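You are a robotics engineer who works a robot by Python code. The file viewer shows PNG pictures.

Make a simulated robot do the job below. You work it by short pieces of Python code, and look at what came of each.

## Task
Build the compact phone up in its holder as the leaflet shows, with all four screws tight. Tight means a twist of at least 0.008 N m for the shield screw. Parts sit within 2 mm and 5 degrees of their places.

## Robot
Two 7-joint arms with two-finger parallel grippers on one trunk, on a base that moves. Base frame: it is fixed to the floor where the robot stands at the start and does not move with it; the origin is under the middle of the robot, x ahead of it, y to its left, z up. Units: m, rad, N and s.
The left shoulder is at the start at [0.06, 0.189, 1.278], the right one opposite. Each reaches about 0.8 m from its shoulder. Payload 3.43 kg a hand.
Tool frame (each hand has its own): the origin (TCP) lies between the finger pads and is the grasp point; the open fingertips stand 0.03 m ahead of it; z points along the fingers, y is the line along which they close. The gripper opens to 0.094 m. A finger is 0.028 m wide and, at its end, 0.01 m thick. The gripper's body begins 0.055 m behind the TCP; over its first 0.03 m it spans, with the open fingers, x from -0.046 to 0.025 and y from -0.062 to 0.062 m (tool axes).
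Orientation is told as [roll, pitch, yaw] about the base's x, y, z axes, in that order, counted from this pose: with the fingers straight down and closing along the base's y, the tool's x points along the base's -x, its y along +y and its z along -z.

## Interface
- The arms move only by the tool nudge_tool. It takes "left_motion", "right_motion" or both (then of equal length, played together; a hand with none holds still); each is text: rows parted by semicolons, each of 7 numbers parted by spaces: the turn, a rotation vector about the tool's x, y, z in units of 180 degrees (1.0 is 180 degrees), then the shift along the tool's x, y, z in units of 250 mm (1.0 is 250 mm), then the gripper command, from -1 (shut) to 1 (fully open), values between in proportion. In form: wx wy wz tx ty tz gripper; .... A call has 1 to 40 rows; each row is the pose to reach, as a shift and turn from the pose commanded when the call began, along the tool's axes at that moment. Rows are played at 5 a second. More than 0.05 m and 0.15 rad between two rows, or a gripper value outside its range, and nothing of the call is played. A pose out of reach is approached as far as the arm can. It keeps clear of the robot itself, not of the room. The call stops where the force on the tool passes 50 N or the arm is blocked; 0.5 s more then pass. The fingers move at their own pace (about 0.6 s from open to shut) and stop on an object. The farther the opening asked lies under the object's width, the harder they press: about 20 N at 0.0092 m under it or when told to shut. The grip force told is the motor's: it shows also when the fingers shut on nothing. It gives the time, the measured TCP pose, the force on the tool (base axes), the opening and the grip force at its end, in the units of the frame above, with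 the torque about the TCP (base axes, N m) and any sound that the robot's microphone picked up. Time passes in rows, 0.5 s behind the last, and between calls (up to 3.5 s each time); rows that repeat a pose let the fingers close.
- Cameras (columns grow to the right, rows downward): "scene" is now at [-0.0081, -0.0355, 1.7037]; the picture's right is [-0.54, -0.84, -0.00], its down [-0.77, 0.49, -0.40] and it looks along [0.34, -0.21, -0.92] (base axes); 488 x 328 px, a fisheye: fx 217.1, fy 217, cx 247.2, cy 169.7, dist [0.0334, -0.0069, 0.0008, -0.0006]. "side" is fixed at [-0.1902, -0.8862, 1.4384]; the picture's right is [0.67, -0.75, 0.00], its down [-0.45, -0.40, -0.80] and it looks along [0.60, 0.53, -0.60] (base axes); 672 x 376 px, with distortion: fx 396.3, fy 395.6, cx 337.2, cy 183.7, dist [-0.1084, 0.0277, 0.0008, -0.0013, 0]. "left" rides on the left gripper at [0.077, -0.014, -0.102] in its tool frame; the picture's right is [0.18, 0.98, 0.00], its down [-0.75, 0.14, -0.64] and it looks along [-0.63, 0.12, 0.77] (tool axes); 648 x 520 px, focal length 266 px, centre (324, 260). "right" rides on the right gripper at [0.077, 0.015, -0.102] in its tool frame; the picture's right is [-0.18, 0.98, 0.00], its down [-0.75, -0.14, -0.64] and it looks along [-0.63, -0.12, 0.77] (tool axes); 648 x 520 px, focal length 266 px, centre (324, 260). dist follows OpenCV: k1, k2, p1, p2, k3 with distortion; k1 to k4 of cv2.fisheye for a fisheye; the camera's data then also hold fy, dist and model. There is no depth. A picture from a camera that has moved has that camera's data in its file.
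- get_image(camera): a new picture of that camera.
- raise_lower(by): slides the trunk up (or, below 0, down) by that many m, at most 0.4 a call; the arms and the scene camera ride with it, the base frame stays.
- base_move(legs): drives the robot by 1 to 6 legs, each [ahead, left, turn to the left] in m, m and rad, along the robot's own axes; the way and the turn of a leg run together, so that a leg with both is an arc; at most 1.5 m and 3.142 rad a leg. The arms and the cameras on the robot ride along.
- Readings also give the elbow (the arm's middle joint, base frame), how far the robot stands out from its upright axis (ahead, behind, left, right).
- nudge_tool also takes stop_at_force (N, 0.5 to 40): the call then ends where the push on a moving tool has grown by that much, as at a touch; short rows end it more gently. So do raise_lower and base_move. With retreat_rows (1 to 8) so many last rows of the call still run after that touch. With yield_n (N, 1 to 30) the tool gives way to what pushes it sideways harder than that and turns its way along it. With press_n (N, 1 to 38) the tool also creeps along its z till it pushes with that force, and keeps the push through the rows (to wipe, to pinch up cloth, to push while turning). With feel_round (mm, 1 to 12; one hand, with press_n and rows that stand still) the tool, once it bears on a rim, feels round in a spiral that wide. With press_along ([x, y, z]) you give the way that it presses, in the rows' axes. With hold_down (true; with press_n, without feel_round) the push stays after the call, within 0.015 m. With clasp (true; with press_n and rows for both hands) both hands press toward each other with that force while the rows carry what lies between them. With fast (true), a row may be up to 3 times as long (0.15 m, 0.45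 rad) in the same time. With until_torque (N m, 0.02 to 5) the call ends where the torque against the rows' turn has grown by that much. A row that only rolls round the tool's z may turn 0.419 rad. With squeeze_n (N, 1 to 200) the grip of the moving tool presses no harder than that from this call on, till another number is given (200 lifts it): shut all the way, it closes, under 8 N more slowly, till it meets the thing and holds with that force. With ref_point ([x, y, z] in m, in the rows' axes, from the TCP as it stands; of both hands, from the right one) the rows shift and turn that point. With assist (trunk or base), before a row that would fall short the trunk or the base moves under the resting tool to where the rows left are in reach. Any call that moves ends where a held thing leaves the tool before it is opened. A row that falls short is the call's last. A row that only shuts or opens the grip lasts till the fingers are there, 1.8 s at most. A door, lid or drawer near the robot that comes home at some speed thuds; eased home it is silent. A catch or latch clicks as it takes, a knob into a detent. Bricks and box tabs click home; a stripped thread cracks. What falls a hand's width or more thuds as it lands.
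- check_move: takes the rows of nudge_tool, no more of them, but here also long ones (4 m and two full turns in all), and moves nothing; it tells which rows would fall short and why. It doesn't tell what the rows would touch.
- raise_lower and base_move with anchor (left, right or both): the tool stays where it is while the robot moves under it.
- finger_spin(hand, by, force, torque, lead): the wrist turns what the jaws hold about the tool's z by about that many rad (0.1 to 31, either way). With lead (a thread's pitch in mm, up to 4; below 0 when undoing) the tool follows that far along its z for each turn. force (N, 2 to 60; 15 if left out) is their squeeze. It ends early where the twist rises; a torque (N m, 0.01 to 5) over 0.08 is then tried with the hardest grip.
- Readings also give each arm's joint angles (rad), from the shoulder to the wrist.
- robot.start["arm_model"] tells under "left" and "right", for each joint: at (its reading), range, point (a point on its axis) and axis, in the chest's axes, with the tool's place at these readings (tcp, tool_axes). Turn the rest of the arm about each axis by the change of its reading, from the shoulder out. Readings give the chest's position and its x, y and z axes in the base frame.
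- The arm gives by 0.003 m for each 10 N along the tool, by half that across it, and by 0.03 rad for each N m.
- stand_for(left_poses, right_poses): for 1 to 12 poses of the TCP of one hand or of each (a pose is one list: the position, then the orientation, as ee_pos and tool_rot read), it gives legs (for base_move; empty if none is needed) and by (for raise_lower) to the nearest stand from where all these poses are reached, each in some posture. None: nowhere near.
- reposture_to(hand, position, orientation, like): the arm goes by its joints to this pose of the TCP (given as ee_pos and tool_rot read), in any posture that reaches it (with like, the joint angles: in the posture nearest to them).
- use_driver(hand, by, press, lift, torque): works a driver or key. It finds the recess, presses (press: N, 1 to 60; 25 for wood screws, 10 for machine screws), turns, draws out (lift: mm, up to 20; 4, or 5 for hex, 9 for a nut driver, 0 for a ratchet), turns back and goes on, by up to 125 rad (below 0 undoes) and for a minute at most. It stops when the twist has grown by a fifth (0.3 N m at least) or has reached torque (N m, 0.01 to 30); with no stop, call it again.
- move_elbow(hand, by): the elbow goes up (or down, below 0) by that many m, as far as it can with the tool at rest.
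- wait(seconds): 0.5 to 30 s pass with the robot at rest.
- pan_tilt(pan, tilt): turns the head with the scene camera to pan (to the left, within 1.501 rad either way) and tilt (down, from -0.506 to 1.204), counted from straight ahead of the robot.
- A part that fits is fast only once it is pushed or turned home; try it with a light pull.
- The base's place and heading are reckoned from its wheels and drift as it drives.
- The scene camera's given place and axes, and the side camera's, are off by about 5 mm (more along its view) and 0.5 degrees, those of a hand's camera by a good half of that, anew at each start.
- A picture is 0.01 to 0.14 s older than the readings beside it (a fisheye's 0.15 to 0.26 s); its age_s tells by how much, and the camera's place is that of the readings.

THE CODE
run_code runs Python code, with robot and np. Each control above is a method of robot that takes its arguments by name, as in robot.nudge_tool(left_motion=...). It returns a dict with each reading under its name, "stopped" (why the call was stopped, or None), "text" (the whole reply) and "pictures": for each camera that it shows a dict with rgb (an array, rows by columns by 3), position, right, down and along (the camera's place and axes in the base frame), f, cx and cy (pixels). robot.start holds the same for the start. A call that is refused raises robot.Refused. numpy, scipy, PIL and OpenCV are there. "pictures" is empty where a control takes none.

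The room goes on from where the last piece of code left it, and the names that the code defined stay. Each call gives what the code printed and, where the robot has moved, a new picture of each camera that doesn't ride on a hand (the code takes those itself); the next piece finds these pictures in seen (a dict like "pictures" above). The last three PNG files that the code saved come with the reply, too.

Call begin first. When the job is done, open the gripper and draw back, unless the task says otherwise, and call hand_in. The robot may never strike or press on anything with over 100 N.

Request:
begin()

```text
The code runs in /workdir/runs/start0.
time: 0.0
left_ee_pos: [0.4072, -0.0743, 1.0567]
left_tool_rot: [0.002, -0.001, 0.0]
left_force: [-0.1, 0.4, 0.6]
left_wrist_torque: [-0.01, -0.03, 0.03]
left_gripper_width: 0.094
left_gripper_force: 0.0
left_joint angles: [-0.648, 0.674, 0.295, 1.559, 0.0, 0.614, 0.646]
left_elbow: [0.2596, 0.0392, 1.4626]
right_ee_pos: [0.069, -0.5474, 1.1514]
right_tool_rot: [0.002, 0.001, 0.0]
right_force: [0.3, -0.2, 0.1]
right_wrist_torque: [-0.01, -0.02, 0.02]
right_gripper_width: 0.0939
right_gripper_force: 0.0
right_joint angles: [1.55, 0.3, 0.251, 1.913, 0.0, 0.677, -1.55]
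right_elbow: [0.0652, -0.3485, 1.5454]
trunk travel left (down, up): [-0.85, 0.14]
robot x, y, heading: [0.0017, 0.0032, 0.003]
stands out: [0.462, 0.23, 0.278, 0.609]
chest position: [0.0016, -0.002, 1.2776]
chest axes: [[1.0, 0.0, -0.0006], [0.0, 1.0, 0.0018], [0.0006, -0.0018, 1.0]]
head pan, tilt: [-0.567, 1.159]
at 0 s; pictures: scene, side
```

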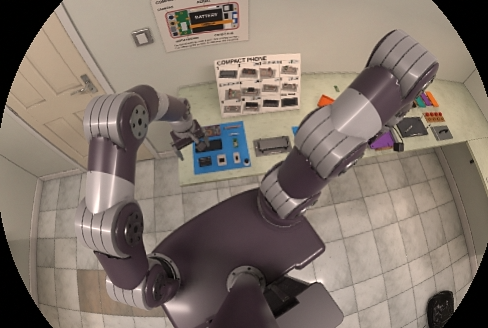

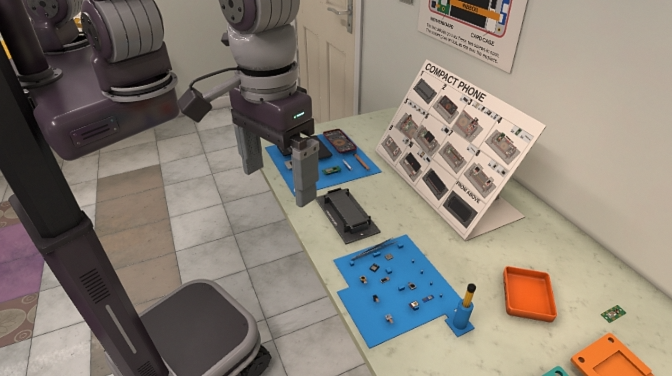

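```python
import pprint, os
from PIL import Image
print(robot.start.keys())
pprint.pprint({k:v for k,v in robot.start.items() if k not in ('pictures','text')})
for c in ['left','right']:
    r=robot.get_image(camera=c)
    print(r.keys())
    p=r['pictures'][c]
    print({k:v for k,v in p.items() if k!='rgb'})
    Image.fromarray(p['rgb']).resize((1296,1040),Image.LANCZOS).save(f'{c}.png')
p=robot.start['pictures']['side']
Image.fromarray(p['rgb']).resize((672*3,376*3),Image.LANCZOS).save('side.png')
print(os.listdir('.'))
```

```text
dict_keys(['stopped', 'text', 'time', 'left_ee_pos', 'left_tool_rot', 'left_force', 'left_wrist_torque', 'left_gripper_width', 'left_gripper_force', 'left_joint angles', 'left_elbow', 'right_ee_pos', 'right_tool_rot', 'right_force', 'right_wrist_torque', 'right_gripper_width', 'right_gripper_force', 'right_joint angles', 'right_elbow', 'trunk travel left (down, up)', 'robot x, y, heading', 'stands out', 'chest position', 'chest axes', 'head pan, tilt', 'pictures', 'arm_model'])
{'arm_model': {'left': {'at': [-0.64699,
                               0.67352,
                               0.29479,
                               1.55788,
                               0.00087,
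                               0.61488,
                               0.6463],
                        'axis': [[-0.0006, 0.0018, 1.0],
                                 [0.6028, 0.7979, -0.0011],
                                 [0.6028, 0.7979, -0.0011],
                                 [0.6028, 0.7979, -0.0011],
                                 [-0.4611, 0.3494, 0.8157],
                                 [0.6023, 0.7983, -0.0015],
                                 [-0.0007, 0.0025, 1.0]],
                        'point': [[0.0593, 0.191, -0.0999],
                                  [0.0592, 0.1912, 0.0001],
                                  [0.1382, 0.1317, 0.1243],
                                  [0.2582, 0.0411, 0.1859],
                                  [0.3207, -0.0062, 0.1354],
                                  [0.4055, -0.0705, -0.0146],
                                  [0.4055, -0.0706, -0.0846]],
                        'range': [[-2.25147, 2.25147],
                                  [-0.31416, 2.70526],
                                  [-0.45379, 1.65806],
                                  [0.03491, 2.56563],
                                  [-2.86234, 2.86234],
                                  [-2.00713, 0.95993],
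                                  [-3.00197, 3.00197]],
                        'slides': [False,
                                   False,
                                   False,
                                   False,
                                   False,
                                   False,
                                   False],
                        'tcp': [0.4056, -0.071, -0.2196],
                        'tool_axes': [[-1.0, 0.0, -0.0007],
                                      [0.0, 1.0, -0.0025],
                                      [0.0007, -0.0025, -1.0]]},
               'right': {'at': [1.54985,
                                0.30002,
                                0.25063,
                                1.91271,
                                -0.00017,
                                0.67736,
                                -1.54985],
                         'axis': [[0.0006, -0.0018, -1.0],
                                  [0.9998, 0.0209, 0.0006],
                                  [0.9998, 0.0209, 0.0006],
                                  [0.9998, 0.0209, 0.0006],
                                  [0.0136, -0.6286, -0.7776],
                                  [0.9998, 0.021, 0.0005],
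                                  [0.0005, -0.0027, -1.0]],
                         'point': [[0.0593, -0.1867, -0.0992],
                                   [0.0592, -0.1865, 0.0008],
                                   [0.0601, -0.2331, 0.1525],
                                   [0.0624, -0.3455, 0.2699],
                                   [0.0641, -0.4269, 0.2244],
                                   [0.0666, -0.5425, 0.0814],
                                   [0.0666, -0.5427, 0.0114]],
                         'range': [[-2.25147, 2.25147],
                                   [-0.31416, 2.70526],
                                   [-0.45379, 1.65806],
                                   [0.03491, 2.56563],
                                   [-2.86234, 2.86234],
                                   [-2.00713, 0.95993],
                                   [-3.00197, 3.00197]],
                         'slides': [False,
                                    False,
                                    False,
                                    False,
                                    False,
                                    False,
                                    False],
                         'tcp': [0.0667, -0.5431, -0.1236],
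                         'tool_axes': [[-1.0, -0.0001, -0.0005],
                                       [-0.0001, 1.0, -0.0027],
                                       [0.0005, -0.0027, -1.0]]}},
 'chest axes': [[1.0, 0.0, -0.0006],
                [0.0, 1.0, 0.0018],
                [0.0006, -0.0018, 1.0]],
 'chest position': [0.0016, -0.002, 1.2776],
 'head pan, tilt': [-0.567, 1.159],
 'left_ee_pos': [0.4072, -0.0743, 1.0567],
 'left_elbow': [0.2596, 0.0392, 1.4626],
 'left_force': [-0.1, 0.4, 0.6],
 'left_gripper_force': 0.0,
 'left_gripper_width': 0.094,
 'left_joint angles': [-0.648, 0.674, 0.295, 1.559, 0.0, 0.614, 0.646],
 'left_tool_rot': [0.002, -0.001, 0.0],
 'left_wrist_torque': [-0.01, -0.03, 0.03],
 'right_ee_pos': [0.069, -0.5474, 1.1514],
 'right_elbow': [0.0652, -0.3485, 1.5454],
 'right_force': [0.3, -0.2, 0.1],
 'right_gripper_force': 0.0,
 'right_gripper_width': 0.0939,
 'right_joint angles': [1.55, 0.3, 0.251, 1.913, 0.0, 0.677, -1.55],
 'right_tool_rot': [0.002, 0.001, 0.0],
 'right_wrist_torque': [-0.01, -0.02, 0.02],
 'robot x, y, heading': [0.0017, 0.0032, 0.003],
 'stands out': [0.462, 0.23, 0.278, 0.609],
 'stopped': None,
 'time': 0.0,
 'trunk travel left (down, up)': [-0.85, 0.14]}
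dict_keys(['stopped', 'text', 'taken', 'pictures'])
{'position': array([ 0.3309, -0.0891,  1.1592]), 'right': array([-1.847e-01,  9.828e-01,  9.000e-04]), 'down': array([0.7537, 0.141 , 0.6419]), 'along': array([ 0.6307,  0.1193, -0.7668]), 'f': 266.0, 'cx': 324.0, 'cy': 260.0, 'age_s': 0.126}
dict_keys(['stopped', 'text', 'taken', 'pictures'])
{'position': array([-0.0092, -0.5334,  1.2535]), 'right': array([0.184 , 0.9829, 0.0025]), 'down': array([ 0.7544, -0.1428,  0.6408]), 'along': array([ 0.6302, -0.116 , -0.7677]), 'f': 266.0, 'cx': 324.0, 'cy': 260.0, 'age_s': 0.113}
['now.json', '.link', '.new', '.mark', '.shown', 'printed.txt', 'left.png', 'pics', 'side.png', 'right.png']
at 0 s; pictures: left.png, right.png
```

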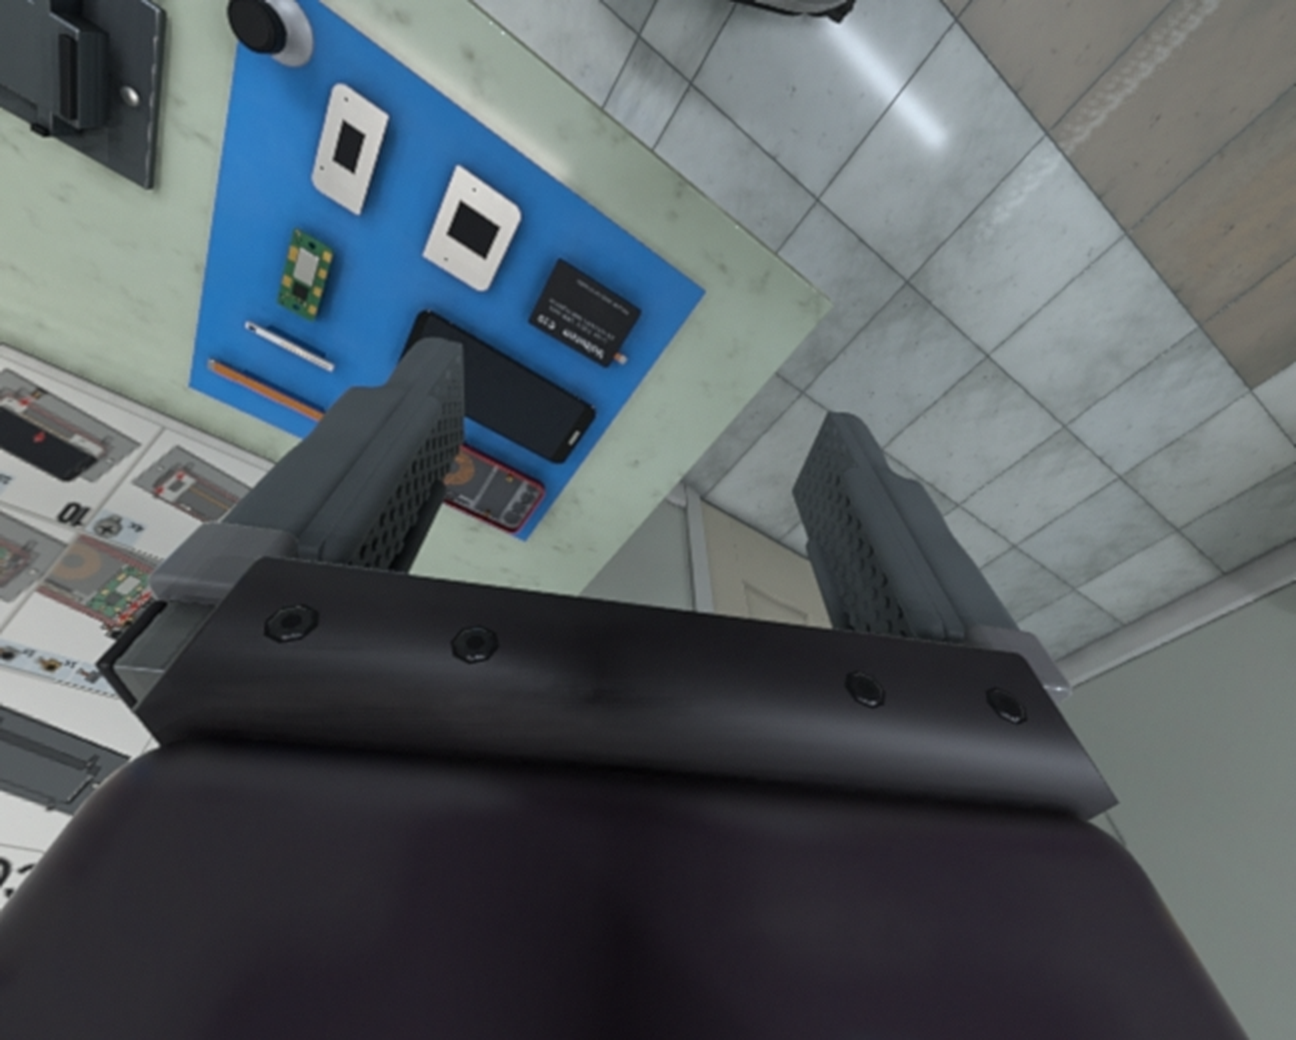

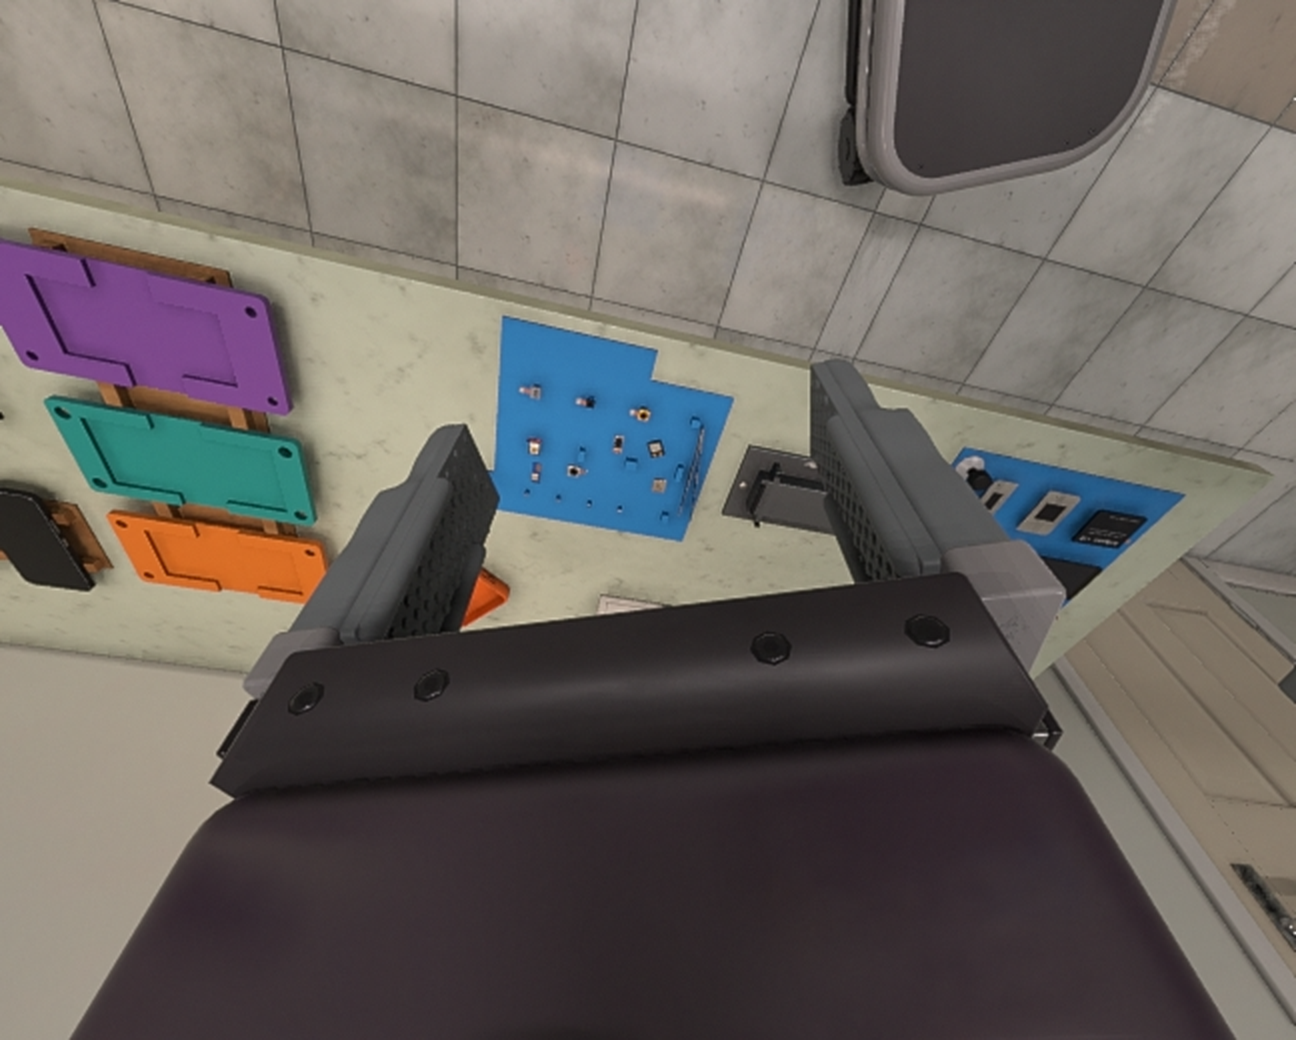

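View /workdir/runs/start0/side.png

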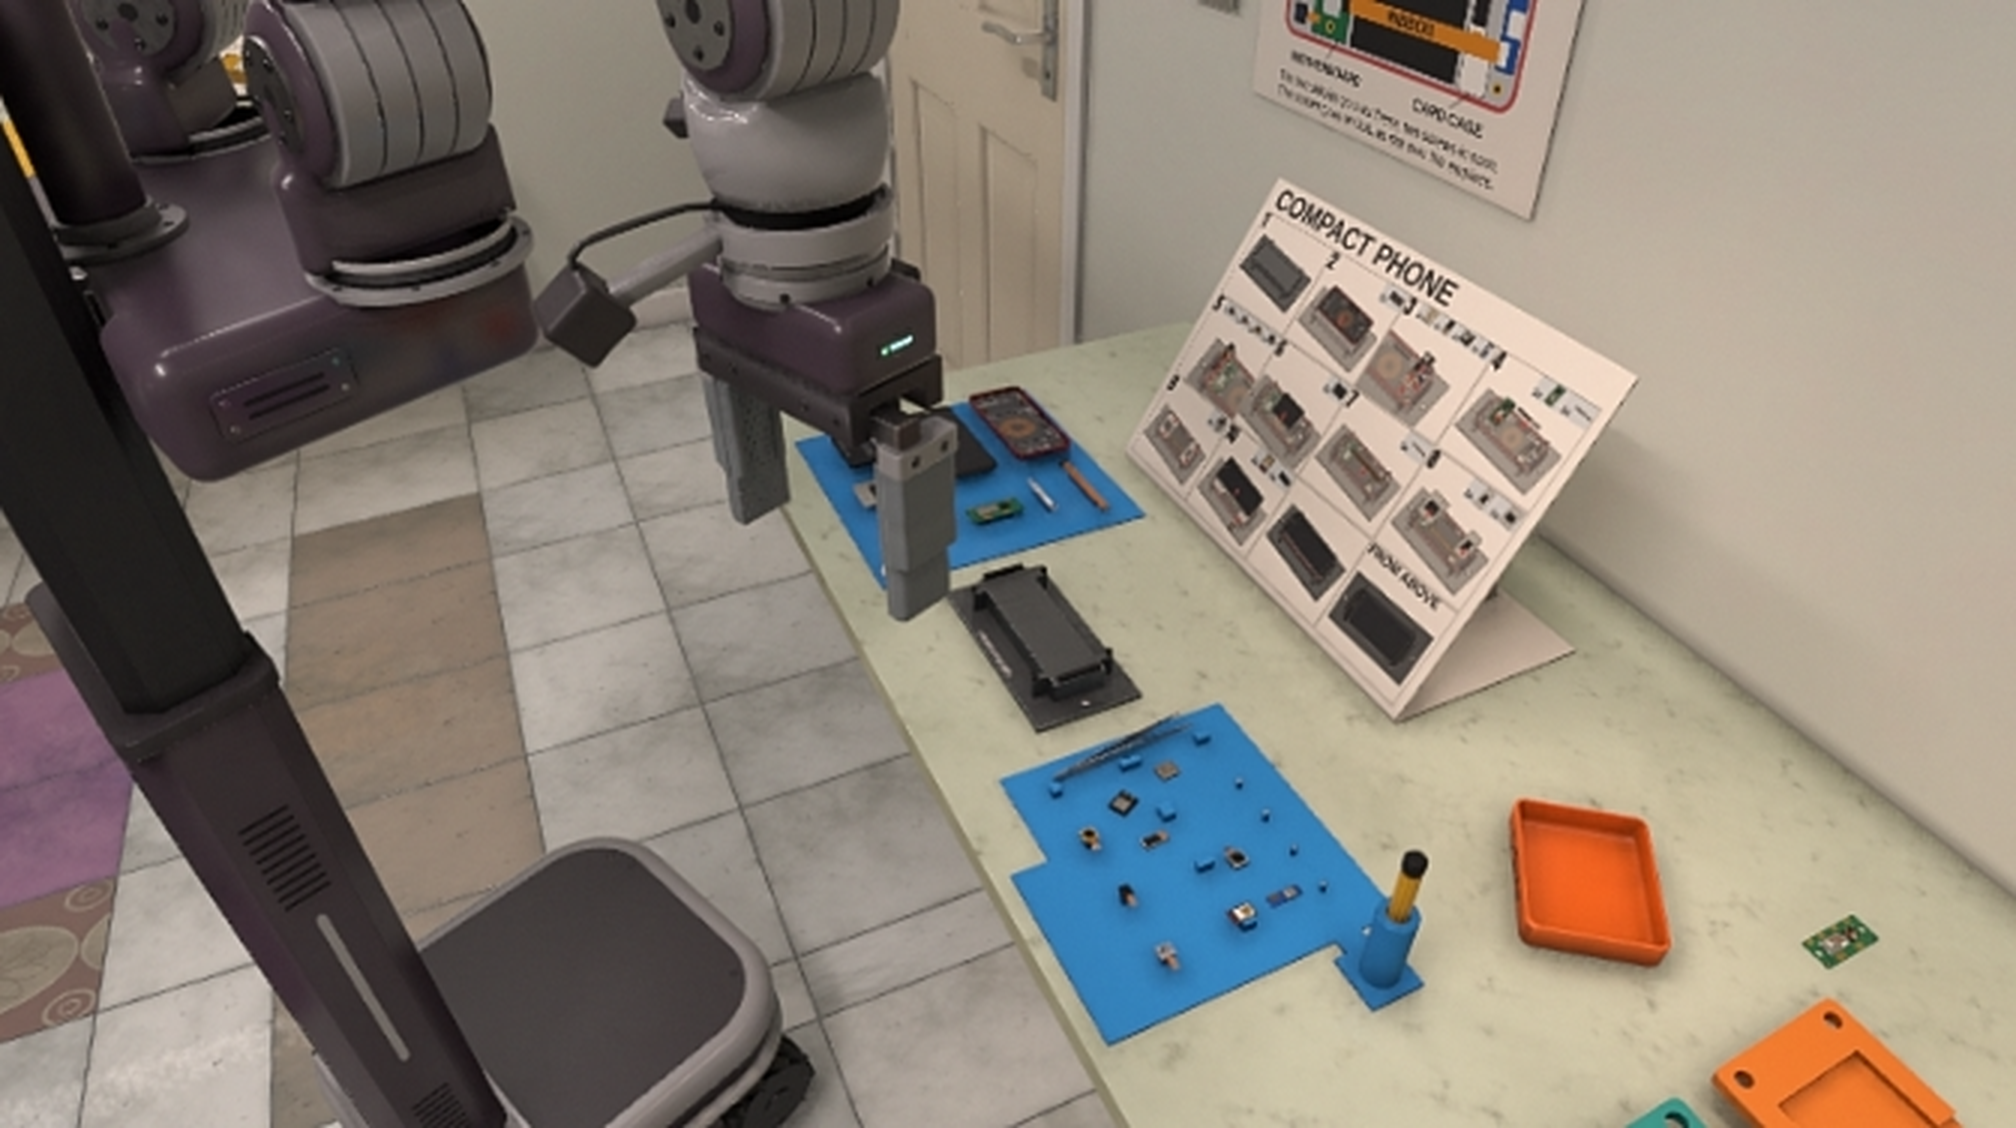

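```python
import time,datetime
print(os.listdir('pics'))
print(robot.start['text'])
print({c:{k:v for k,v in p.items() if k!='rgb'} for c,p in robot.start['pictures'].items()})
p=robot.start['pictures']['scene']
Image.fromarray(p['rgb']).resize((488*3,328*3),Image.LANCZOS).save('scene.png')
```

```text
['001_scene.png', '002_left.png', '000_scene.png', '000_left.json', '003_right.png', '000_left.png', '000_scene.json', '001_side.png', '001_side.json', '000_right.png', '002_left.json', '000_side.json', '003_right.json', '001_scene.json', '000_right.json', '000_side.png']
time: 0.0
left_ee_pos: [0.4072, -0.0743, 1.0567]
left_tool_rot: [0.002, -0.001, 0.0]
left_force: [-0.1, 0.4, 0.6]
left_wrist_torque: [-0.01, -0.03, 0.03]
left_gripper_width: 0.094
left_gripper_force: 0.0
left_joint angles: [-0.648, 0.674, 0.295, 1.559, 0.0, 0.614, 0.646]
left_elbow: [0.2596, 0.0392, 1.4626]
right_ee_pos: [0.069, -0.5474, 1.1514]
right_tool_rot: [0.002, 0.001, 0.0]
right_force: [0.3, -0.2, 0.1]
right_wrist_torque: [-0.01, -0.02, 0.02]
right_gripper_width: 0.0939
right_gripper_force: 0.0
right_joint angles: [1.55, 0.3, 0.251, 1.913, 0.0, 0.677, -1.55]
right_elbow: [0.0652, -0.3485, 1.5454]
trunk travel left (down, up): [-0.85, 0.14]
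robot x, y, heading: [0.0017, 0.0032, 0.003]
stands out: [0.462, 0.23, 0.278, 0.609]
chest position: [0.0016, -0.002, 1.2776]
chest axes: [[1.0, 0.0, -0.0006], [0.0, 1.0, 0.0018], [0.0006, -0.0018, 1.0]]
head pan, tilt: [-0.567, 1.159]
{'scene': {'position': array([-0.0081, -0.0355,  1.7037]), 'right': array([-0.5368, -0.8437, -0.0012]), 'down': array([-0.7735,  0.4927, -0.3986]), 'along': array([ 0.3369, -0.2131, -0.9171]), 'f': 217.1, 'cx': 247.2, 'cy': 169.7, 'fy': 217.0, 'dist': array([ 0.0334, -0.0069,  0.0008, -0.0006]), 'model': 'fisheye', 'age_s': 0.249}, 'right': {'position': array([-0.0092, -0.5334,  1.2535]), 'right': array([0.184 , 0.9829, 0.0025]), 'down': array([ 0.7544, -0.1428,  0.6408]), 'along': array([ 0.6302, -0.116 , -0.7677]), 'f': 266.0, 'cx': 324.0, 'cy': 260.0, 'age_s': 0.113}, 'left': {'position': array([ 0.3309, -0.0891,  1.1592]), 'right': array([-1.847e-01,  9.828e-01,  9.000e-04]), 'down': array([0.7537, 0.141 , 0.6419]), 'along': array([ 0.6307,  0.1193, -0.7668]), 'f': 266.0, 'cx': 324.0, 'cy': 260.0, 'age_s': 0.126}, 'side': {'position': array([-0.1902, -0.8862,  1.4384]), 'right': array([ 0.6665, -0.7455,  0.    ]), 'down': array([-0.4467, -0.3994, -0.8006]), 'along': array([ 0.5968,  0.5336, -0.5993]), 'f': 396.3, 'cx': 337.2, 'cy': 183.7, 'fy': 395.6, 'dist': array([-0.1084,  0.0277,  0.0008, -0.0013,  0.    ]), 'model': 'radial', 'age_s': 0.116}}
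at 0 s; pictures: scene.png
```

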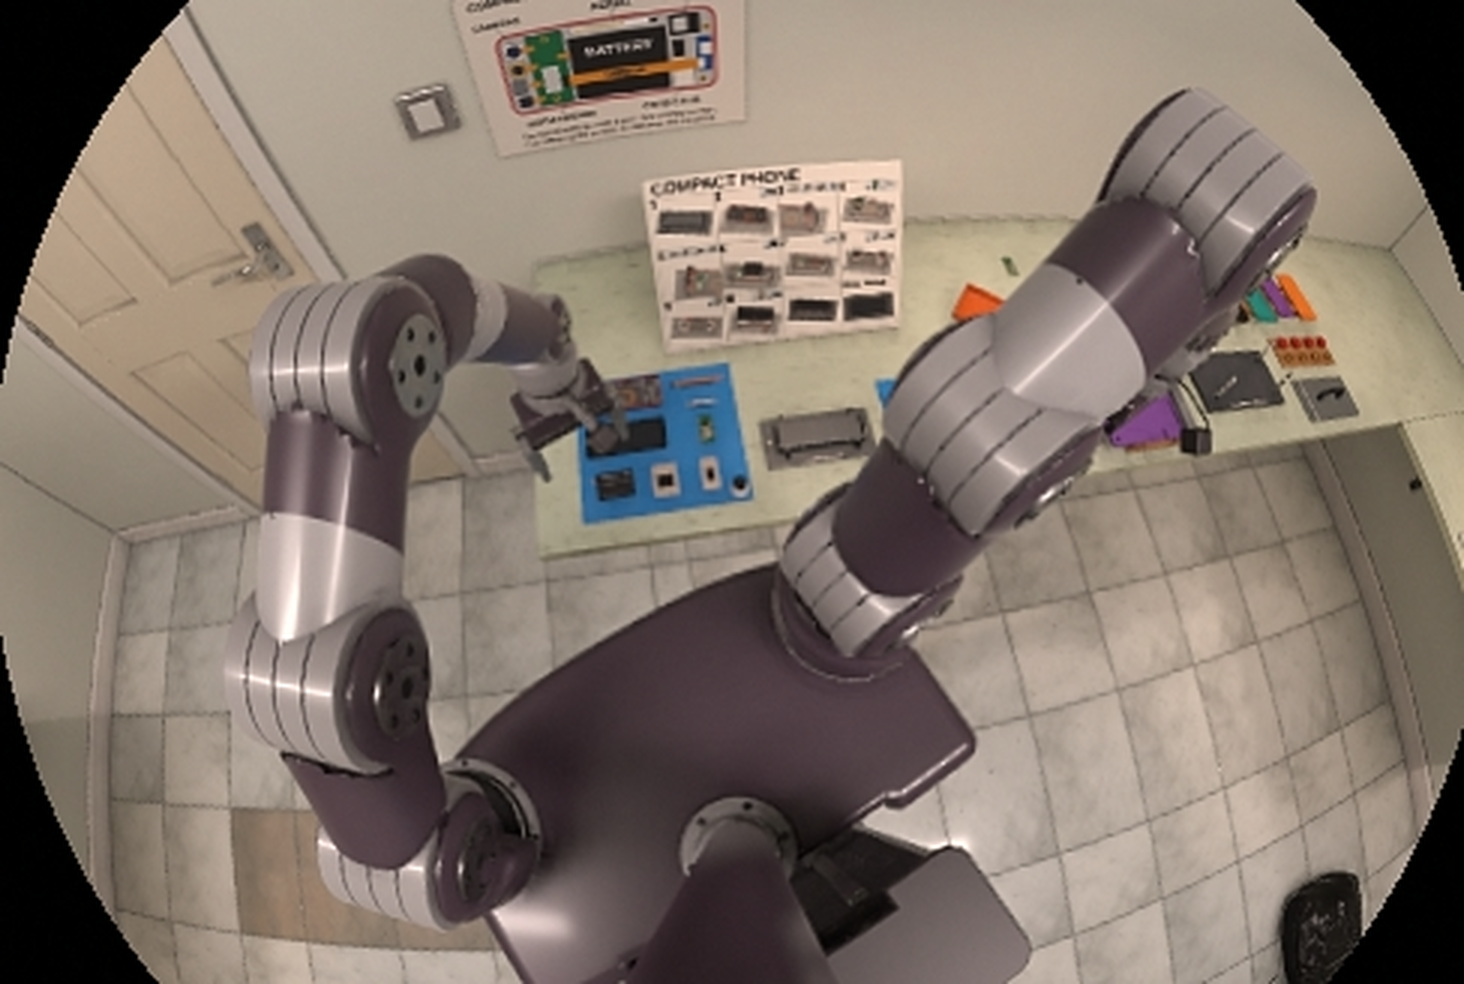

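```python
lib = r'''
import numpy as np, cv2, pickle, os
from PIL import Image, ImageDraw
from scipy.spatial.transform import Rotation as Rot
from scipy.optimize import least_squares
np.set_printoptions(precision=4, suppress=True, linewidth=160)
R0=np.diag([-1.,1.,-1.])
def rpy2R(rpy): return Rot.from_euler('xyz',rpy).as_matrix()@R0
def R2rpy(R): return Rot.from_matrix(R@R0.T).as_euler('xyz')
def camR(p):
    M=np.stack([p['right'],p['down'],p['along']],1)
    u,s,vt=np.linalg.svd(M); return u@vt
def Kmat(p): return np.array([[p['f'],0,p['cx']],[0,p.get('fy',p['f']),p['cy']],[0,0,1.]])
def proj(p,X):
    X=np.asarray(X,float); sh=X.shape[:-1]; X=X.reshape(-1,3)
    c=(X-p['position'])@camR(p)
    m=p.get('model')
    if m=='fisheye':
        r=np.hypot(c[:,0],c[:,1]); th=np.arctan2(r,c[:,2]); k=p['dist']
        td=th*(1+k[0]*th**2+k[1]*th**4+k[2]*th**6+k[3]*th**8)
        xy=c[:,:2]*(td/np.maximum(r,1e-9))[:,None]
    else:
        z=np.maximum(c[:,2:],1e-4)
        xy=c[:,:2]/z
        if m=='radial':
            k1,k2,p1,p2,k3=p['dist']; x,y=xy.T; r2=x*x+y*y; f=1+k1*r2+k2*r2*r2+k3*r2**3
            xy=np.stack([x*f+2*p1*x*y+p2*(r2+2*x*x), y*f+p1*(r2+2*y*y)+2*p2*x*y],1)
    uv=xy*[p['f'],p.get('fy',p['f'])]+[p['cx'],p['cy']]
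    return uv.reshape(*sh,2)
def ray(p,uv):
    uv=np.asarray(uv,float).reshape(1,1,2); m=p.get('model')
    if m=='fisheye': xy=cv2.fisheye.undistortPoints(uv,Kmat(p),np.asarray(p['dist']))[0,0]
    elif m=='radial': xy=cv2.undistortPoints(uv,Kmat(p),np.asarray(p['dist']))[0,0]
    else: xy=(uv[0,0]-[p['cx'],p['cy']])/p['f']
    d=camR(p)@np.array([xy[0],xy[1],1.]); return d/np.linalg.norm(d)
def onz(p,uv,z):
    d=ray(p,uv); return p['position']+d*(z-p['position'][2])/d[2]
def tri(obs):
    A=np.zeros((3,3)); b=np.zeros(3)
    for p,uv in obs:
        d=ray(p,uv); M=np.eye(3)-np.outer(d,d); A+=M; b+=M@p['position']
    X=np.linalg.solve(A,b)
    return X,[np.round(proj(p,X)-uv,1) for p,uv in obs]
'''
open('lib1.py','w').write(lib); exec(lib)
P=robot.start['pictures']
h=lambda u,v,s:(np.array([u,v])+0.5)/s-0.5
for n,obs in {
 'matL front-left':[(P['left'],h(706,290,2)),(P['right'],h(1185,494,2)),(P['side'],h(795,439,3)),(P['scene'],h(584,522,3))],
 'matL back-right':[(P['left'],h(190,387,2)),(P['side'],h(1145,516,3)),(P['scene'],h(728,364,3))],
 'matR front-left':[(P['right'],h(734,397,2)),(P['side'],h(1000,779,3))],
 'matR back-left':[(P['right'],h(683,542,2)),(P['side'],h(1219,703,3))],
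 'matR front-right':[(P['right'],h(504,316,2)),(P['side'],h(1111,1045,3))],
 'table corner':[(P['left'],h(832,303,2)),(P['right'],h(1268,470,2)),(P['scene'],h(541,555,3))],
 'holder back-left':[(P['left'],h(150,186,2)),(P['scene'],h(760,420,3))],
 'leaf bl':[(P['side'],h(1127,450,3)),(P['scene'],h(667,350,3))],
 'leaf br':[(P['side'],h(1398,718,3)),(P['scene'],h(899,329,3))],
 'leaf tl':[(P['side'],h(1281,178,3)),(P['scene'],h(642,178,3))],
 'leaf tr':[(P['side'],h(1637,376,3)),(P['scene'],h(902,160,3))],
 'poster br':[(P['side'],h(1531,218,3)),(P['scene'],h(746,120,3))],
 'poster bl':[(P['side'],h(1255,92,3)),(P['scene'],h(501,156,3))],
}.items(): print(n,*tri(obs))
```

```text
matL front-left [ 0.4313 -0.0325  0.8058] [array([-0.1,  3.5]), array([2. , 0.9]), array([-0.2,  1.1]), array([0.7, 0.3])]
matL back-right [ 0.5621 -0.3748  0.8056] [array([4.3, 2.1]), array([-1. , -0.1]), array([ 1.2, -0.4])]
matR front-left [ 0.2288 -0.4974  0.8085] [array([-0.1,  1.3]), array([-0.8,  0.7])]
matR back-left [ 0.3997 -0.5686  0.8052] [array([0.1, 0.7]), array([-0.4,  0.6])]
matR front-right [ 0.1227 -0.6808  0.8007] [array([-0. ,  1.6]), array([-1.1,  0.9])]
table corner [0.4262 0.0533 0.7904] [array([-1.6,  1.7]), array([0.7, 0.6]), array([0.2, 0.7])]
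holder back-left [ 0.4268 -0.3435  0.8273] [array([-1.3,  2.1]), array([0. , 0.6])]
leaf bl [ 0.6444 -0.2951  0.8069] [array([ 0.2, -0.2]), array([0. , 0.2])]
leaf br [ 0.4774 -0.6781  0.8005] [array([-1.5,  1.3]), array([-0. , -0.8])]
leaf tl [ 0.7816 -0.3529  1.0661] [array([ 0., -0.]), array([-0.,  0.])]
leaf tr [ 0.613  -0.7372  1.0645] [array([-0.7,  0.7]), array([ 0. , -0.4])]
poster br [ 0.8278 -0.5735  1.0723] [array([-0.7,  0.8]), array([ 0. , -0.5])]
poster bl [ 0.9941 -0.1894  1.0712] [array([-0.3,  0.4]), array([-0. , -0.3])]
at 0 s; pictures: none, as the robot has not moved
```

```python
for uv in [(900,195),(1100,150),(860,100),(1170,20)]:
    print(uv,[onz(P['right'],h(*uv,2),z) for z in (0.2,0.3)])
for uv in [(0,185),(460,278),(815,362),(1268,470)]:
    print('edge',onz(P['right'],h(*uv,2),0.795))
for uv in [(800,560),(1100,1100)]:
    print('edge',onz(P['side'],h(*uv,3),0.80))
print(tri([(P['right'],h(900,185,2)),(P['side'],h(775,1010,3))]))
```

```text
(900, 195) [array([ 0.2232, -0.1369,  0.2   ]), array([ 0.2012, -0.1745,  0.3   ])]
(1100, 150) [array([0.2177, 0.1774, 0.2   ]), array([0.1961, 0.1099, 0.3   ])]
(860, 100) [array([ 0.0794, -0.2127,  0.2   ]), array([ 0.071 , -0.2431,  0.3   ])]
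(1170, 20) [array([0.0685, 0.2227, 0.2   ]), array([0.0611, 0.1509, 0.3   ])]
edge [-0.0364 -1.0111  0.795 ]
edge [ 0.0864 -0.706   0.795 ]
edge [ 0.2124 -0.4213  0.795 ]
edge [0.42   0.0453 0.795 ]
edge [ 0.3107 -0.1844  0.8   ]
edge [ 0.0947 -0.6976  0.8   ]
(array([ 0.2404, -0.0848,  0.0537]), [array([-0.4,  0.7]), array([-0.6,  0.2])])
at 0 s; pictures: none, as the robot has not moved
```

```python
lib2 = r'''
S={}
GRIP={'left':1.0,'right':1.0}
def upd(r):
    for k,v in r.items():
        if k not in ('pictures',): S[k]=v
    return r
def pose(hand): return np.array(S[hand+'_ee_pos']), rpy2R(S[hand+'_tool_rot'])
def w2g(w): return float(np.clip(w/0.094*2-1,-1,1))
def rows_to(hand,pos=None,R=None,grip=None,step=0.03,astep=0.11,hold=0,n=None,start=None):
    p0,Ra=pose(hand) if start is None else start
    pos=p0 if pos is None else np.asarray(pos,float); R=Ra if R is None else R
    g=GRIP[hand] if grip is None else grip
    t=Ra.T@(pos-p0); w=Rot.from_matrix(Ra.T@R).as_rotvec()
    if n is None: n=int(max(1,np.ceil(np.linalg.norm(t)/step),np.ceil(np.linalg.norm(w)/astep)))
    rows=[np.r_[w*(i/n)/np.pi,t*(i/n)/0.25,g] for i in range(1,n+1)]
    return rows+[rows[-1]]*hold
def fmt(rows): return '; '.join(' '.join('%.6f'%v for v in r) for r in rows)
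def brief(hand,r=None):
    print(hand,'pos',S[hand+'_ee_pos'],'rot',S[hand+'_tool_rot'],'F',S[hand+'_force'],'w',S[hand+'_gripper_width'],'gf',S[hand+'_gripper_force'],'stop',S.get('stopped'))
def nudge(hand,rows,**kw):
    r=robot.nudge_tool(**{hand+'_motion':fmt(rows)},**kw); upd(r); GRIP[hand]=float(rows[-1][6]); return r
def move(hand,pos=None,R=None,grip=None,step=0.03,astep=0.11,hold=0,quiet=False,**kw):
    r=nudge(hand,rows_to(hand,pos,R,grip,step,astep,hold),**kw)
    if not quiet or r['stopped']: brief(hand)
    return r
def chk(hand,pos=None,R=None,**kw):
    r=robot.check_move(**{hand+'_motion':fmt(rows_to(hand,pos,R,**kw))}); return r['text']
def pic(cam):
    r=robot.get_image(camera=cam); p=r['pictures'][cam]
    if cam in('left','right'): p['tcp']=pose(cam); p['cam']=cam
    return p
def save(p,name,s=2,box=None,flip=False):
    im=Image.fromarray(p['rgb'] if isinstance(p,dict) else p)
    if box: im=im.crop(box)
    im=im.resize((int(im.width*s),int(im.height*s)),Image.LANCZOS)
    if flip: im=im.rotate(180)
    im.save(name+'.png')
'''
open('lib2.py','w').write(lib2); exec(lib2)
upd(robot.start)
print(chk('right',[0.30,-0.33,1.10]))
r=move('right',[0.30,-0.33,1.10]); print(r['text'])
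r=upd(robot.base_move(legs=[[0,0,-0.411],[0,-0.243,0],[0.075,0,0]])); print(r['text'])
```

```text
every row is in reach
right pos [0.2992, -0.3289, 1.1021] rot [0.002, 0.003, 0.0] F [-0.1, 0.2, 0.2] w 0.0939 gf 0.1 stop None
time: 3.3
left_ee_pos: [0.4076, -0.0742, 1.0567]
left_tool_rot: [0.002, 0.001, 0.0]
left_force: [0.3, 0.1, -0.5]
left_wrist_torque: [-0.02, 0.01, -0.01]
left_gripper_width: 0.094
left_gripper_force: 0.0
left_joint angles: [-0.649, 0.674, 0.295, 1.557, -0.002, 0.618, 0.651]
left_elbow: [0.2587, 0.0393, 1.4643]
right_ee_pos: [0.2992, -0.3289, 1.1021]
right_tool_rot: [0.002, 0.003, 0.0]
right_force: [-0.1, 0.2, 0.2]
right_wrist_torque: [0.02, 0.0, -0.01]
right_gripper_width: 0.0939
right_gripper_force: 0.1
right_joint angles: [0.531, 0.171, 0.421, 2.178, 0.0, 0.372, -0.531]
right_elbow: [0.1855, -0.2583, 1.5445]
right joints allow a turn about the tool's z of: [3.491, -2.443]
trunk travel left (down, up): [-0.85, 0.14]
robot x, y, heading: [0.0017, 0.0032, 0.003]
stands out: [0.462, 0.23, 0.279, 0.391]
chest position: [0.0019, -0.0018, 1.2781]
chest axes: [[1.0, 0.0001, -0.0014], [-0.0001, 1.0, 0.0012], [0.0014, -0.0012, 1.0]]
head pan, tilt: [-0.567, 1.159]
time: 7.7
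left_ee_pos: [0.3172, -0.4814, 1.0567]
left_tool_rot: [0.002, 0.001, -0.413]
left_force: [-0.9, 0.7, -0.2]
left_wrist_torque: [-0.01, -0.03, 0.0]
left_gripper_width: 0.094
left_gripper_force: 0.0
left_joint angles: [-0.651, 0.67, 0.295, 1.56, -0.002, 0.616, 0.651]
left_elbow: [0.2268, -0.318, 1.4619]
right_ee_pos: [0.1159, -0.67, 1.1019]
right_tool_rot: [0.002, 0.002, -0.411]
right_force: [0.0, -0.4, -0.2]
right_wrist_torque: [-0.01, -0.02, 0.01]
right_gripper_width: 0.0939
right_gripper_force: 0.1
right_joint angles: [0.532, 0.168, 0.421, 2.183, 0.002, 0.37, -0.536]
right_elbow: [0.0369, -0.5654, 1.5483]
trunk travel left (down, up): [-0.85, 0.14]
robot x, y, heading: [-0.0239, -0.2515, -0.411]
stands out: [0.461, 0.263, 0.279, 0.391]
chest position: [-0.0244, -0.2525, 1.2782]
chest axes: [[0.9159, -0.4014, -0.0012], [0.4014, 0.9159, 0.0011], [0.0007, -0.0015, 1.0]]
head pan, tilt: [-0.567, 1.159]
at 8 s; pictures: scene, side
```

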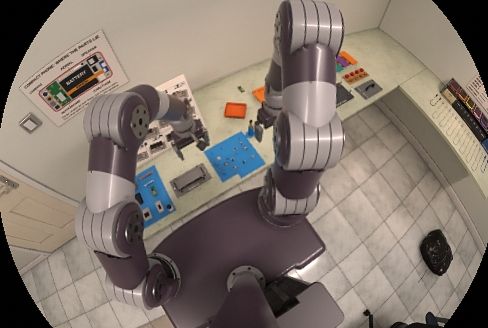

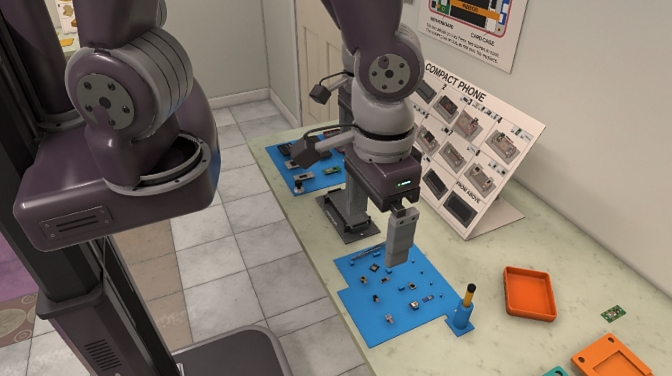

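```python
lib3 = r'''
WO=np.array([-0.0239,-0.2515,0.]); WH=-0.411
WR=Rot.from_euler('z',WH).as_matrix()
def toW(p): return WR.T@(np.asarray(p,float)-WO)
def fromW(p): return WR@np.asarray(p,float)+WO
def pose(hand): return toW(S[hand+'_ee_pos']), WR.T@rpy2R(S[hand+'_tool_rot'])
def force(hand): return WR.T@np.array(S[hand+'_force'])
def camW(p):
    q=dict(p); q['position']=toW(p['position'])
    for k in('right','down','along'): q[k]=WR.T@p[k]
    return q
def ori(yaw=0,pitch=0,roll=0):
    # degrees; pitch>0 points the fingers forward (before yaw)
    return Rot.from_euler('xyz',[roll,-pitch,yaw],degrees=True).as_matrix()@R0
def ypr(R):
    e=np.degrees(R2rpy(R)); return np.round([e[2],-e[1],e[0]],2)
def brief(hand,r=None):
    p,R=pose(hand)
    print(hand,'p',p,'ypr',ypr(R),'F',np.round(force(hand),1),'w',S[hand+'_gripper_width'],'gf',S[hand+'_gripper_force'],'stop',S.get('stopped'))
def pic(cam):
    r=robot.get_image(camera=cam); p=camW(r['pictures'][cam]); p['cam']=cam
    if cam in('left','right'): p['tcp']=pose(cam); p['w']=S[cam+'_gripper_width']
    return p
def rect(p,o,ex,ey,w,h,ppm,interp=cv2.INTER_CUBIC):
    # picture of plane: centre o, ex to the right, ey downward; w,h in m, ppm px per mm
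    W=int(w*1000*ppm);H=int(h*1000*ppm)
    u=(np.arange(W)-(W-1)/2)/ppm/1000; v=(np.arange(H)-(H-1)/2)/ppm/1000
    X=np.asarray(o)+u[None,:,None]*np.asarray(ex)+v[:,None,None]*np.asarray(ey)
    uv=proj(p,X).astype(np.float32)
    return cv2.remap(p['rgb'],uv[...,0],uv[...,1],interp)
def repost(hand,pos,R,like=None):
    kw={} if like is None else {'like':list(like)}
    r=upd(robot.reposture_to(hand=hand,position=[float(v) for v in fromW(pos)],orientation=[float(v) for v in R2rpy(WR@R)],**kw)); brief(hand); return r
'''
open('lib3.py','w').write(lib3); exec(lib3)
LB=[toW(v) for v in ([0.6444,-0.2951,0.8069],[0.4774,-0.6781,0.8005],[0.7816,-0.3529,1.0661],[0.613,-0.7372,1.0645])]
print(LB); brief('left'); brief('right')
print(robot.pan_tilt(pan=0,tilt=1.0)['stopped'])
print(chk('left',[0.56,0.05,1.04],ori(0,45)))
move('left',[0.56,0.05,1.04],ori(0,45))
pl=pic('left'); save(pl,'a',2,flip=True)
```

```text
[array([0.6301, 0.227 , 0.8069]), array([ 0.63  , -0.1908,  0.8005]), array([0.7789, 0.2289, 1.0661]), array([ 0.7779, -0.1908,  1.0645])]
left p [ 0.4045 -0.0745  1.0567] ypr [-0.11 -0.06  0.11] F [-1.1  0.3 -0.2] w 0.094 gf 0.0 stop None
right p [ 0.2954 -0.3278  1.1019] ypr [ 0.   -0.11  0.11] F [ 0.2 -0.4 -0.2] w 0.0939 gf 0.1 stop None
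None
every row is in reach
left p [0.5605 0.0526 1.0423] ypr [-0.34 44.86  0.29] F [-0.3 -0.   0.3] w 0.094 gf 0.2 stop None
at 12 s; pictures: scene, side, a.png
```

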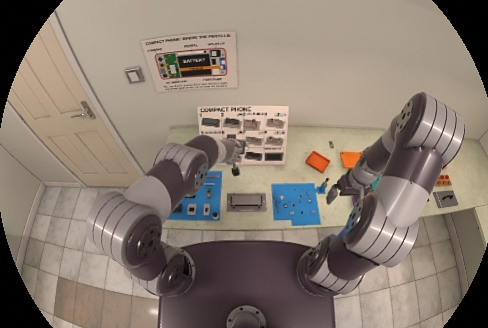

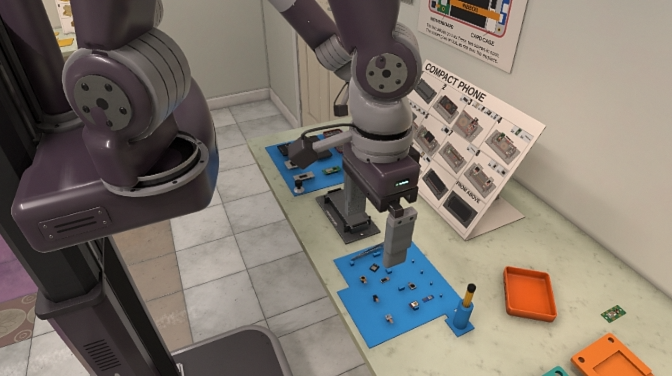

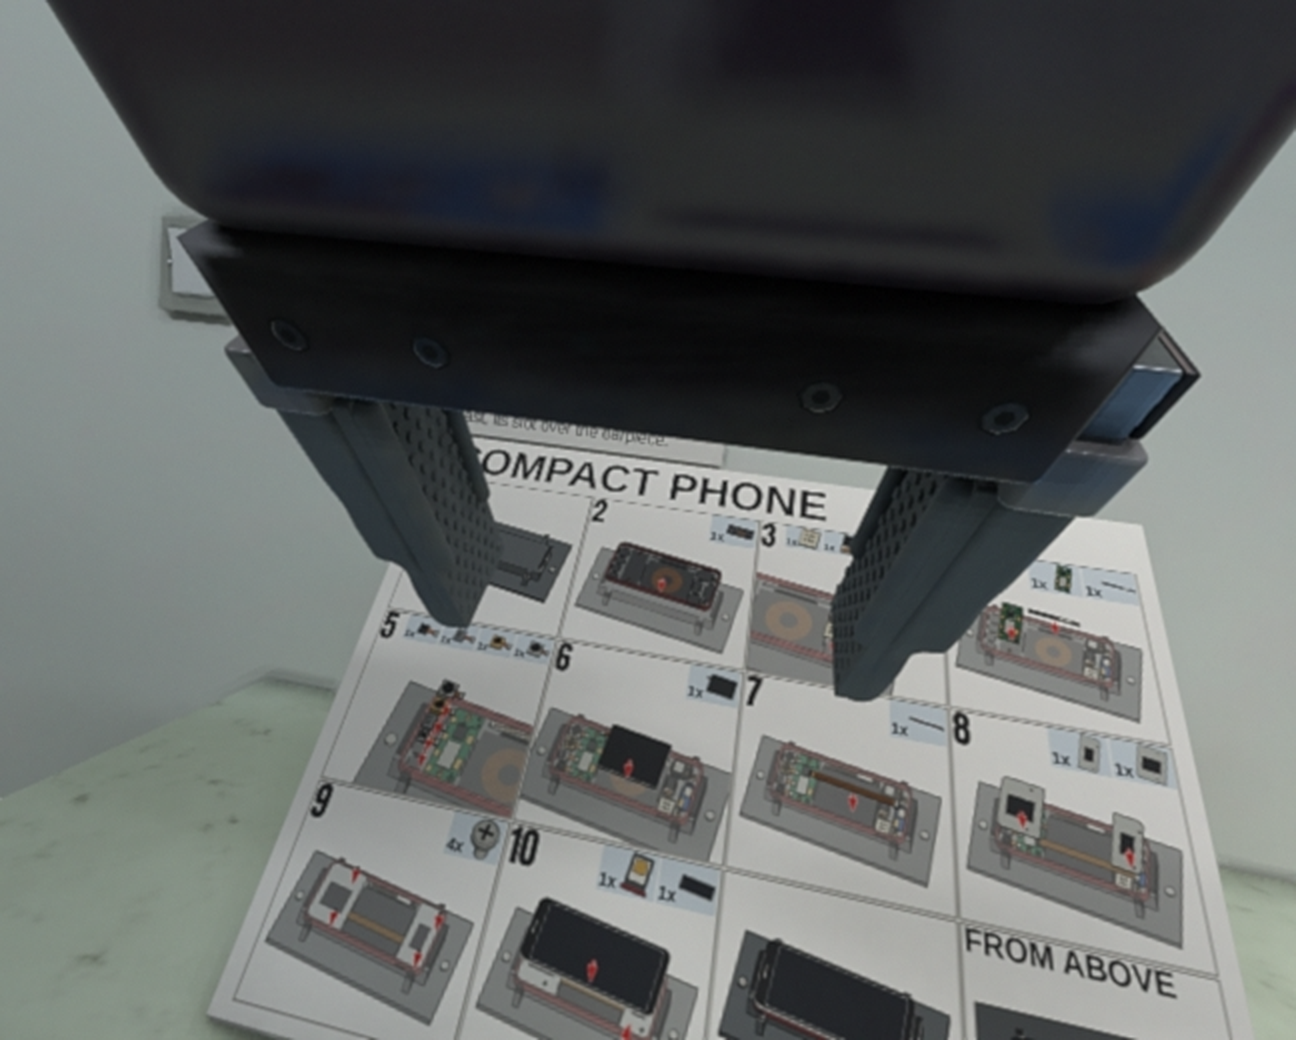

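```python
print(toW([0.8278,-0.5735,1.0723]),toW([0.9941,-0.1894,1.0712]))
tgt=[0.74,0.25,1.24]
print(chk('left',tgt,ori(0,70)))
move('left',[0.60,0.2,1.2],ori(0,60))
move('left',tgt,ori(0,70))
pl2=pic('left'); save(pl2,'a',2,flip=True)
save(rect(pl2,[0.91,0.25,1.22],[0,-1,0],[0,0,-1],0.46,0.34,3),'b',1)
```

```text
[0.9094 0.0451 1.0723] [0.9084 0.4636 1.0712]
every row is in reach
left p [0.5947 0.1842 1.1845] ypr [ 0.06 58.04  0.34] F [ 0.1 -1.   0. ] w 0.094 gf 0.1 stop None
left p [0.6346 0.1991 1.1976] ypr [ 0.86 61.13  0.46] F [-0.6 -1.2  1.6] w 0.094 gf 0.1 stop None
at 15 s; pictures: scene, side, a.png, b.png
```

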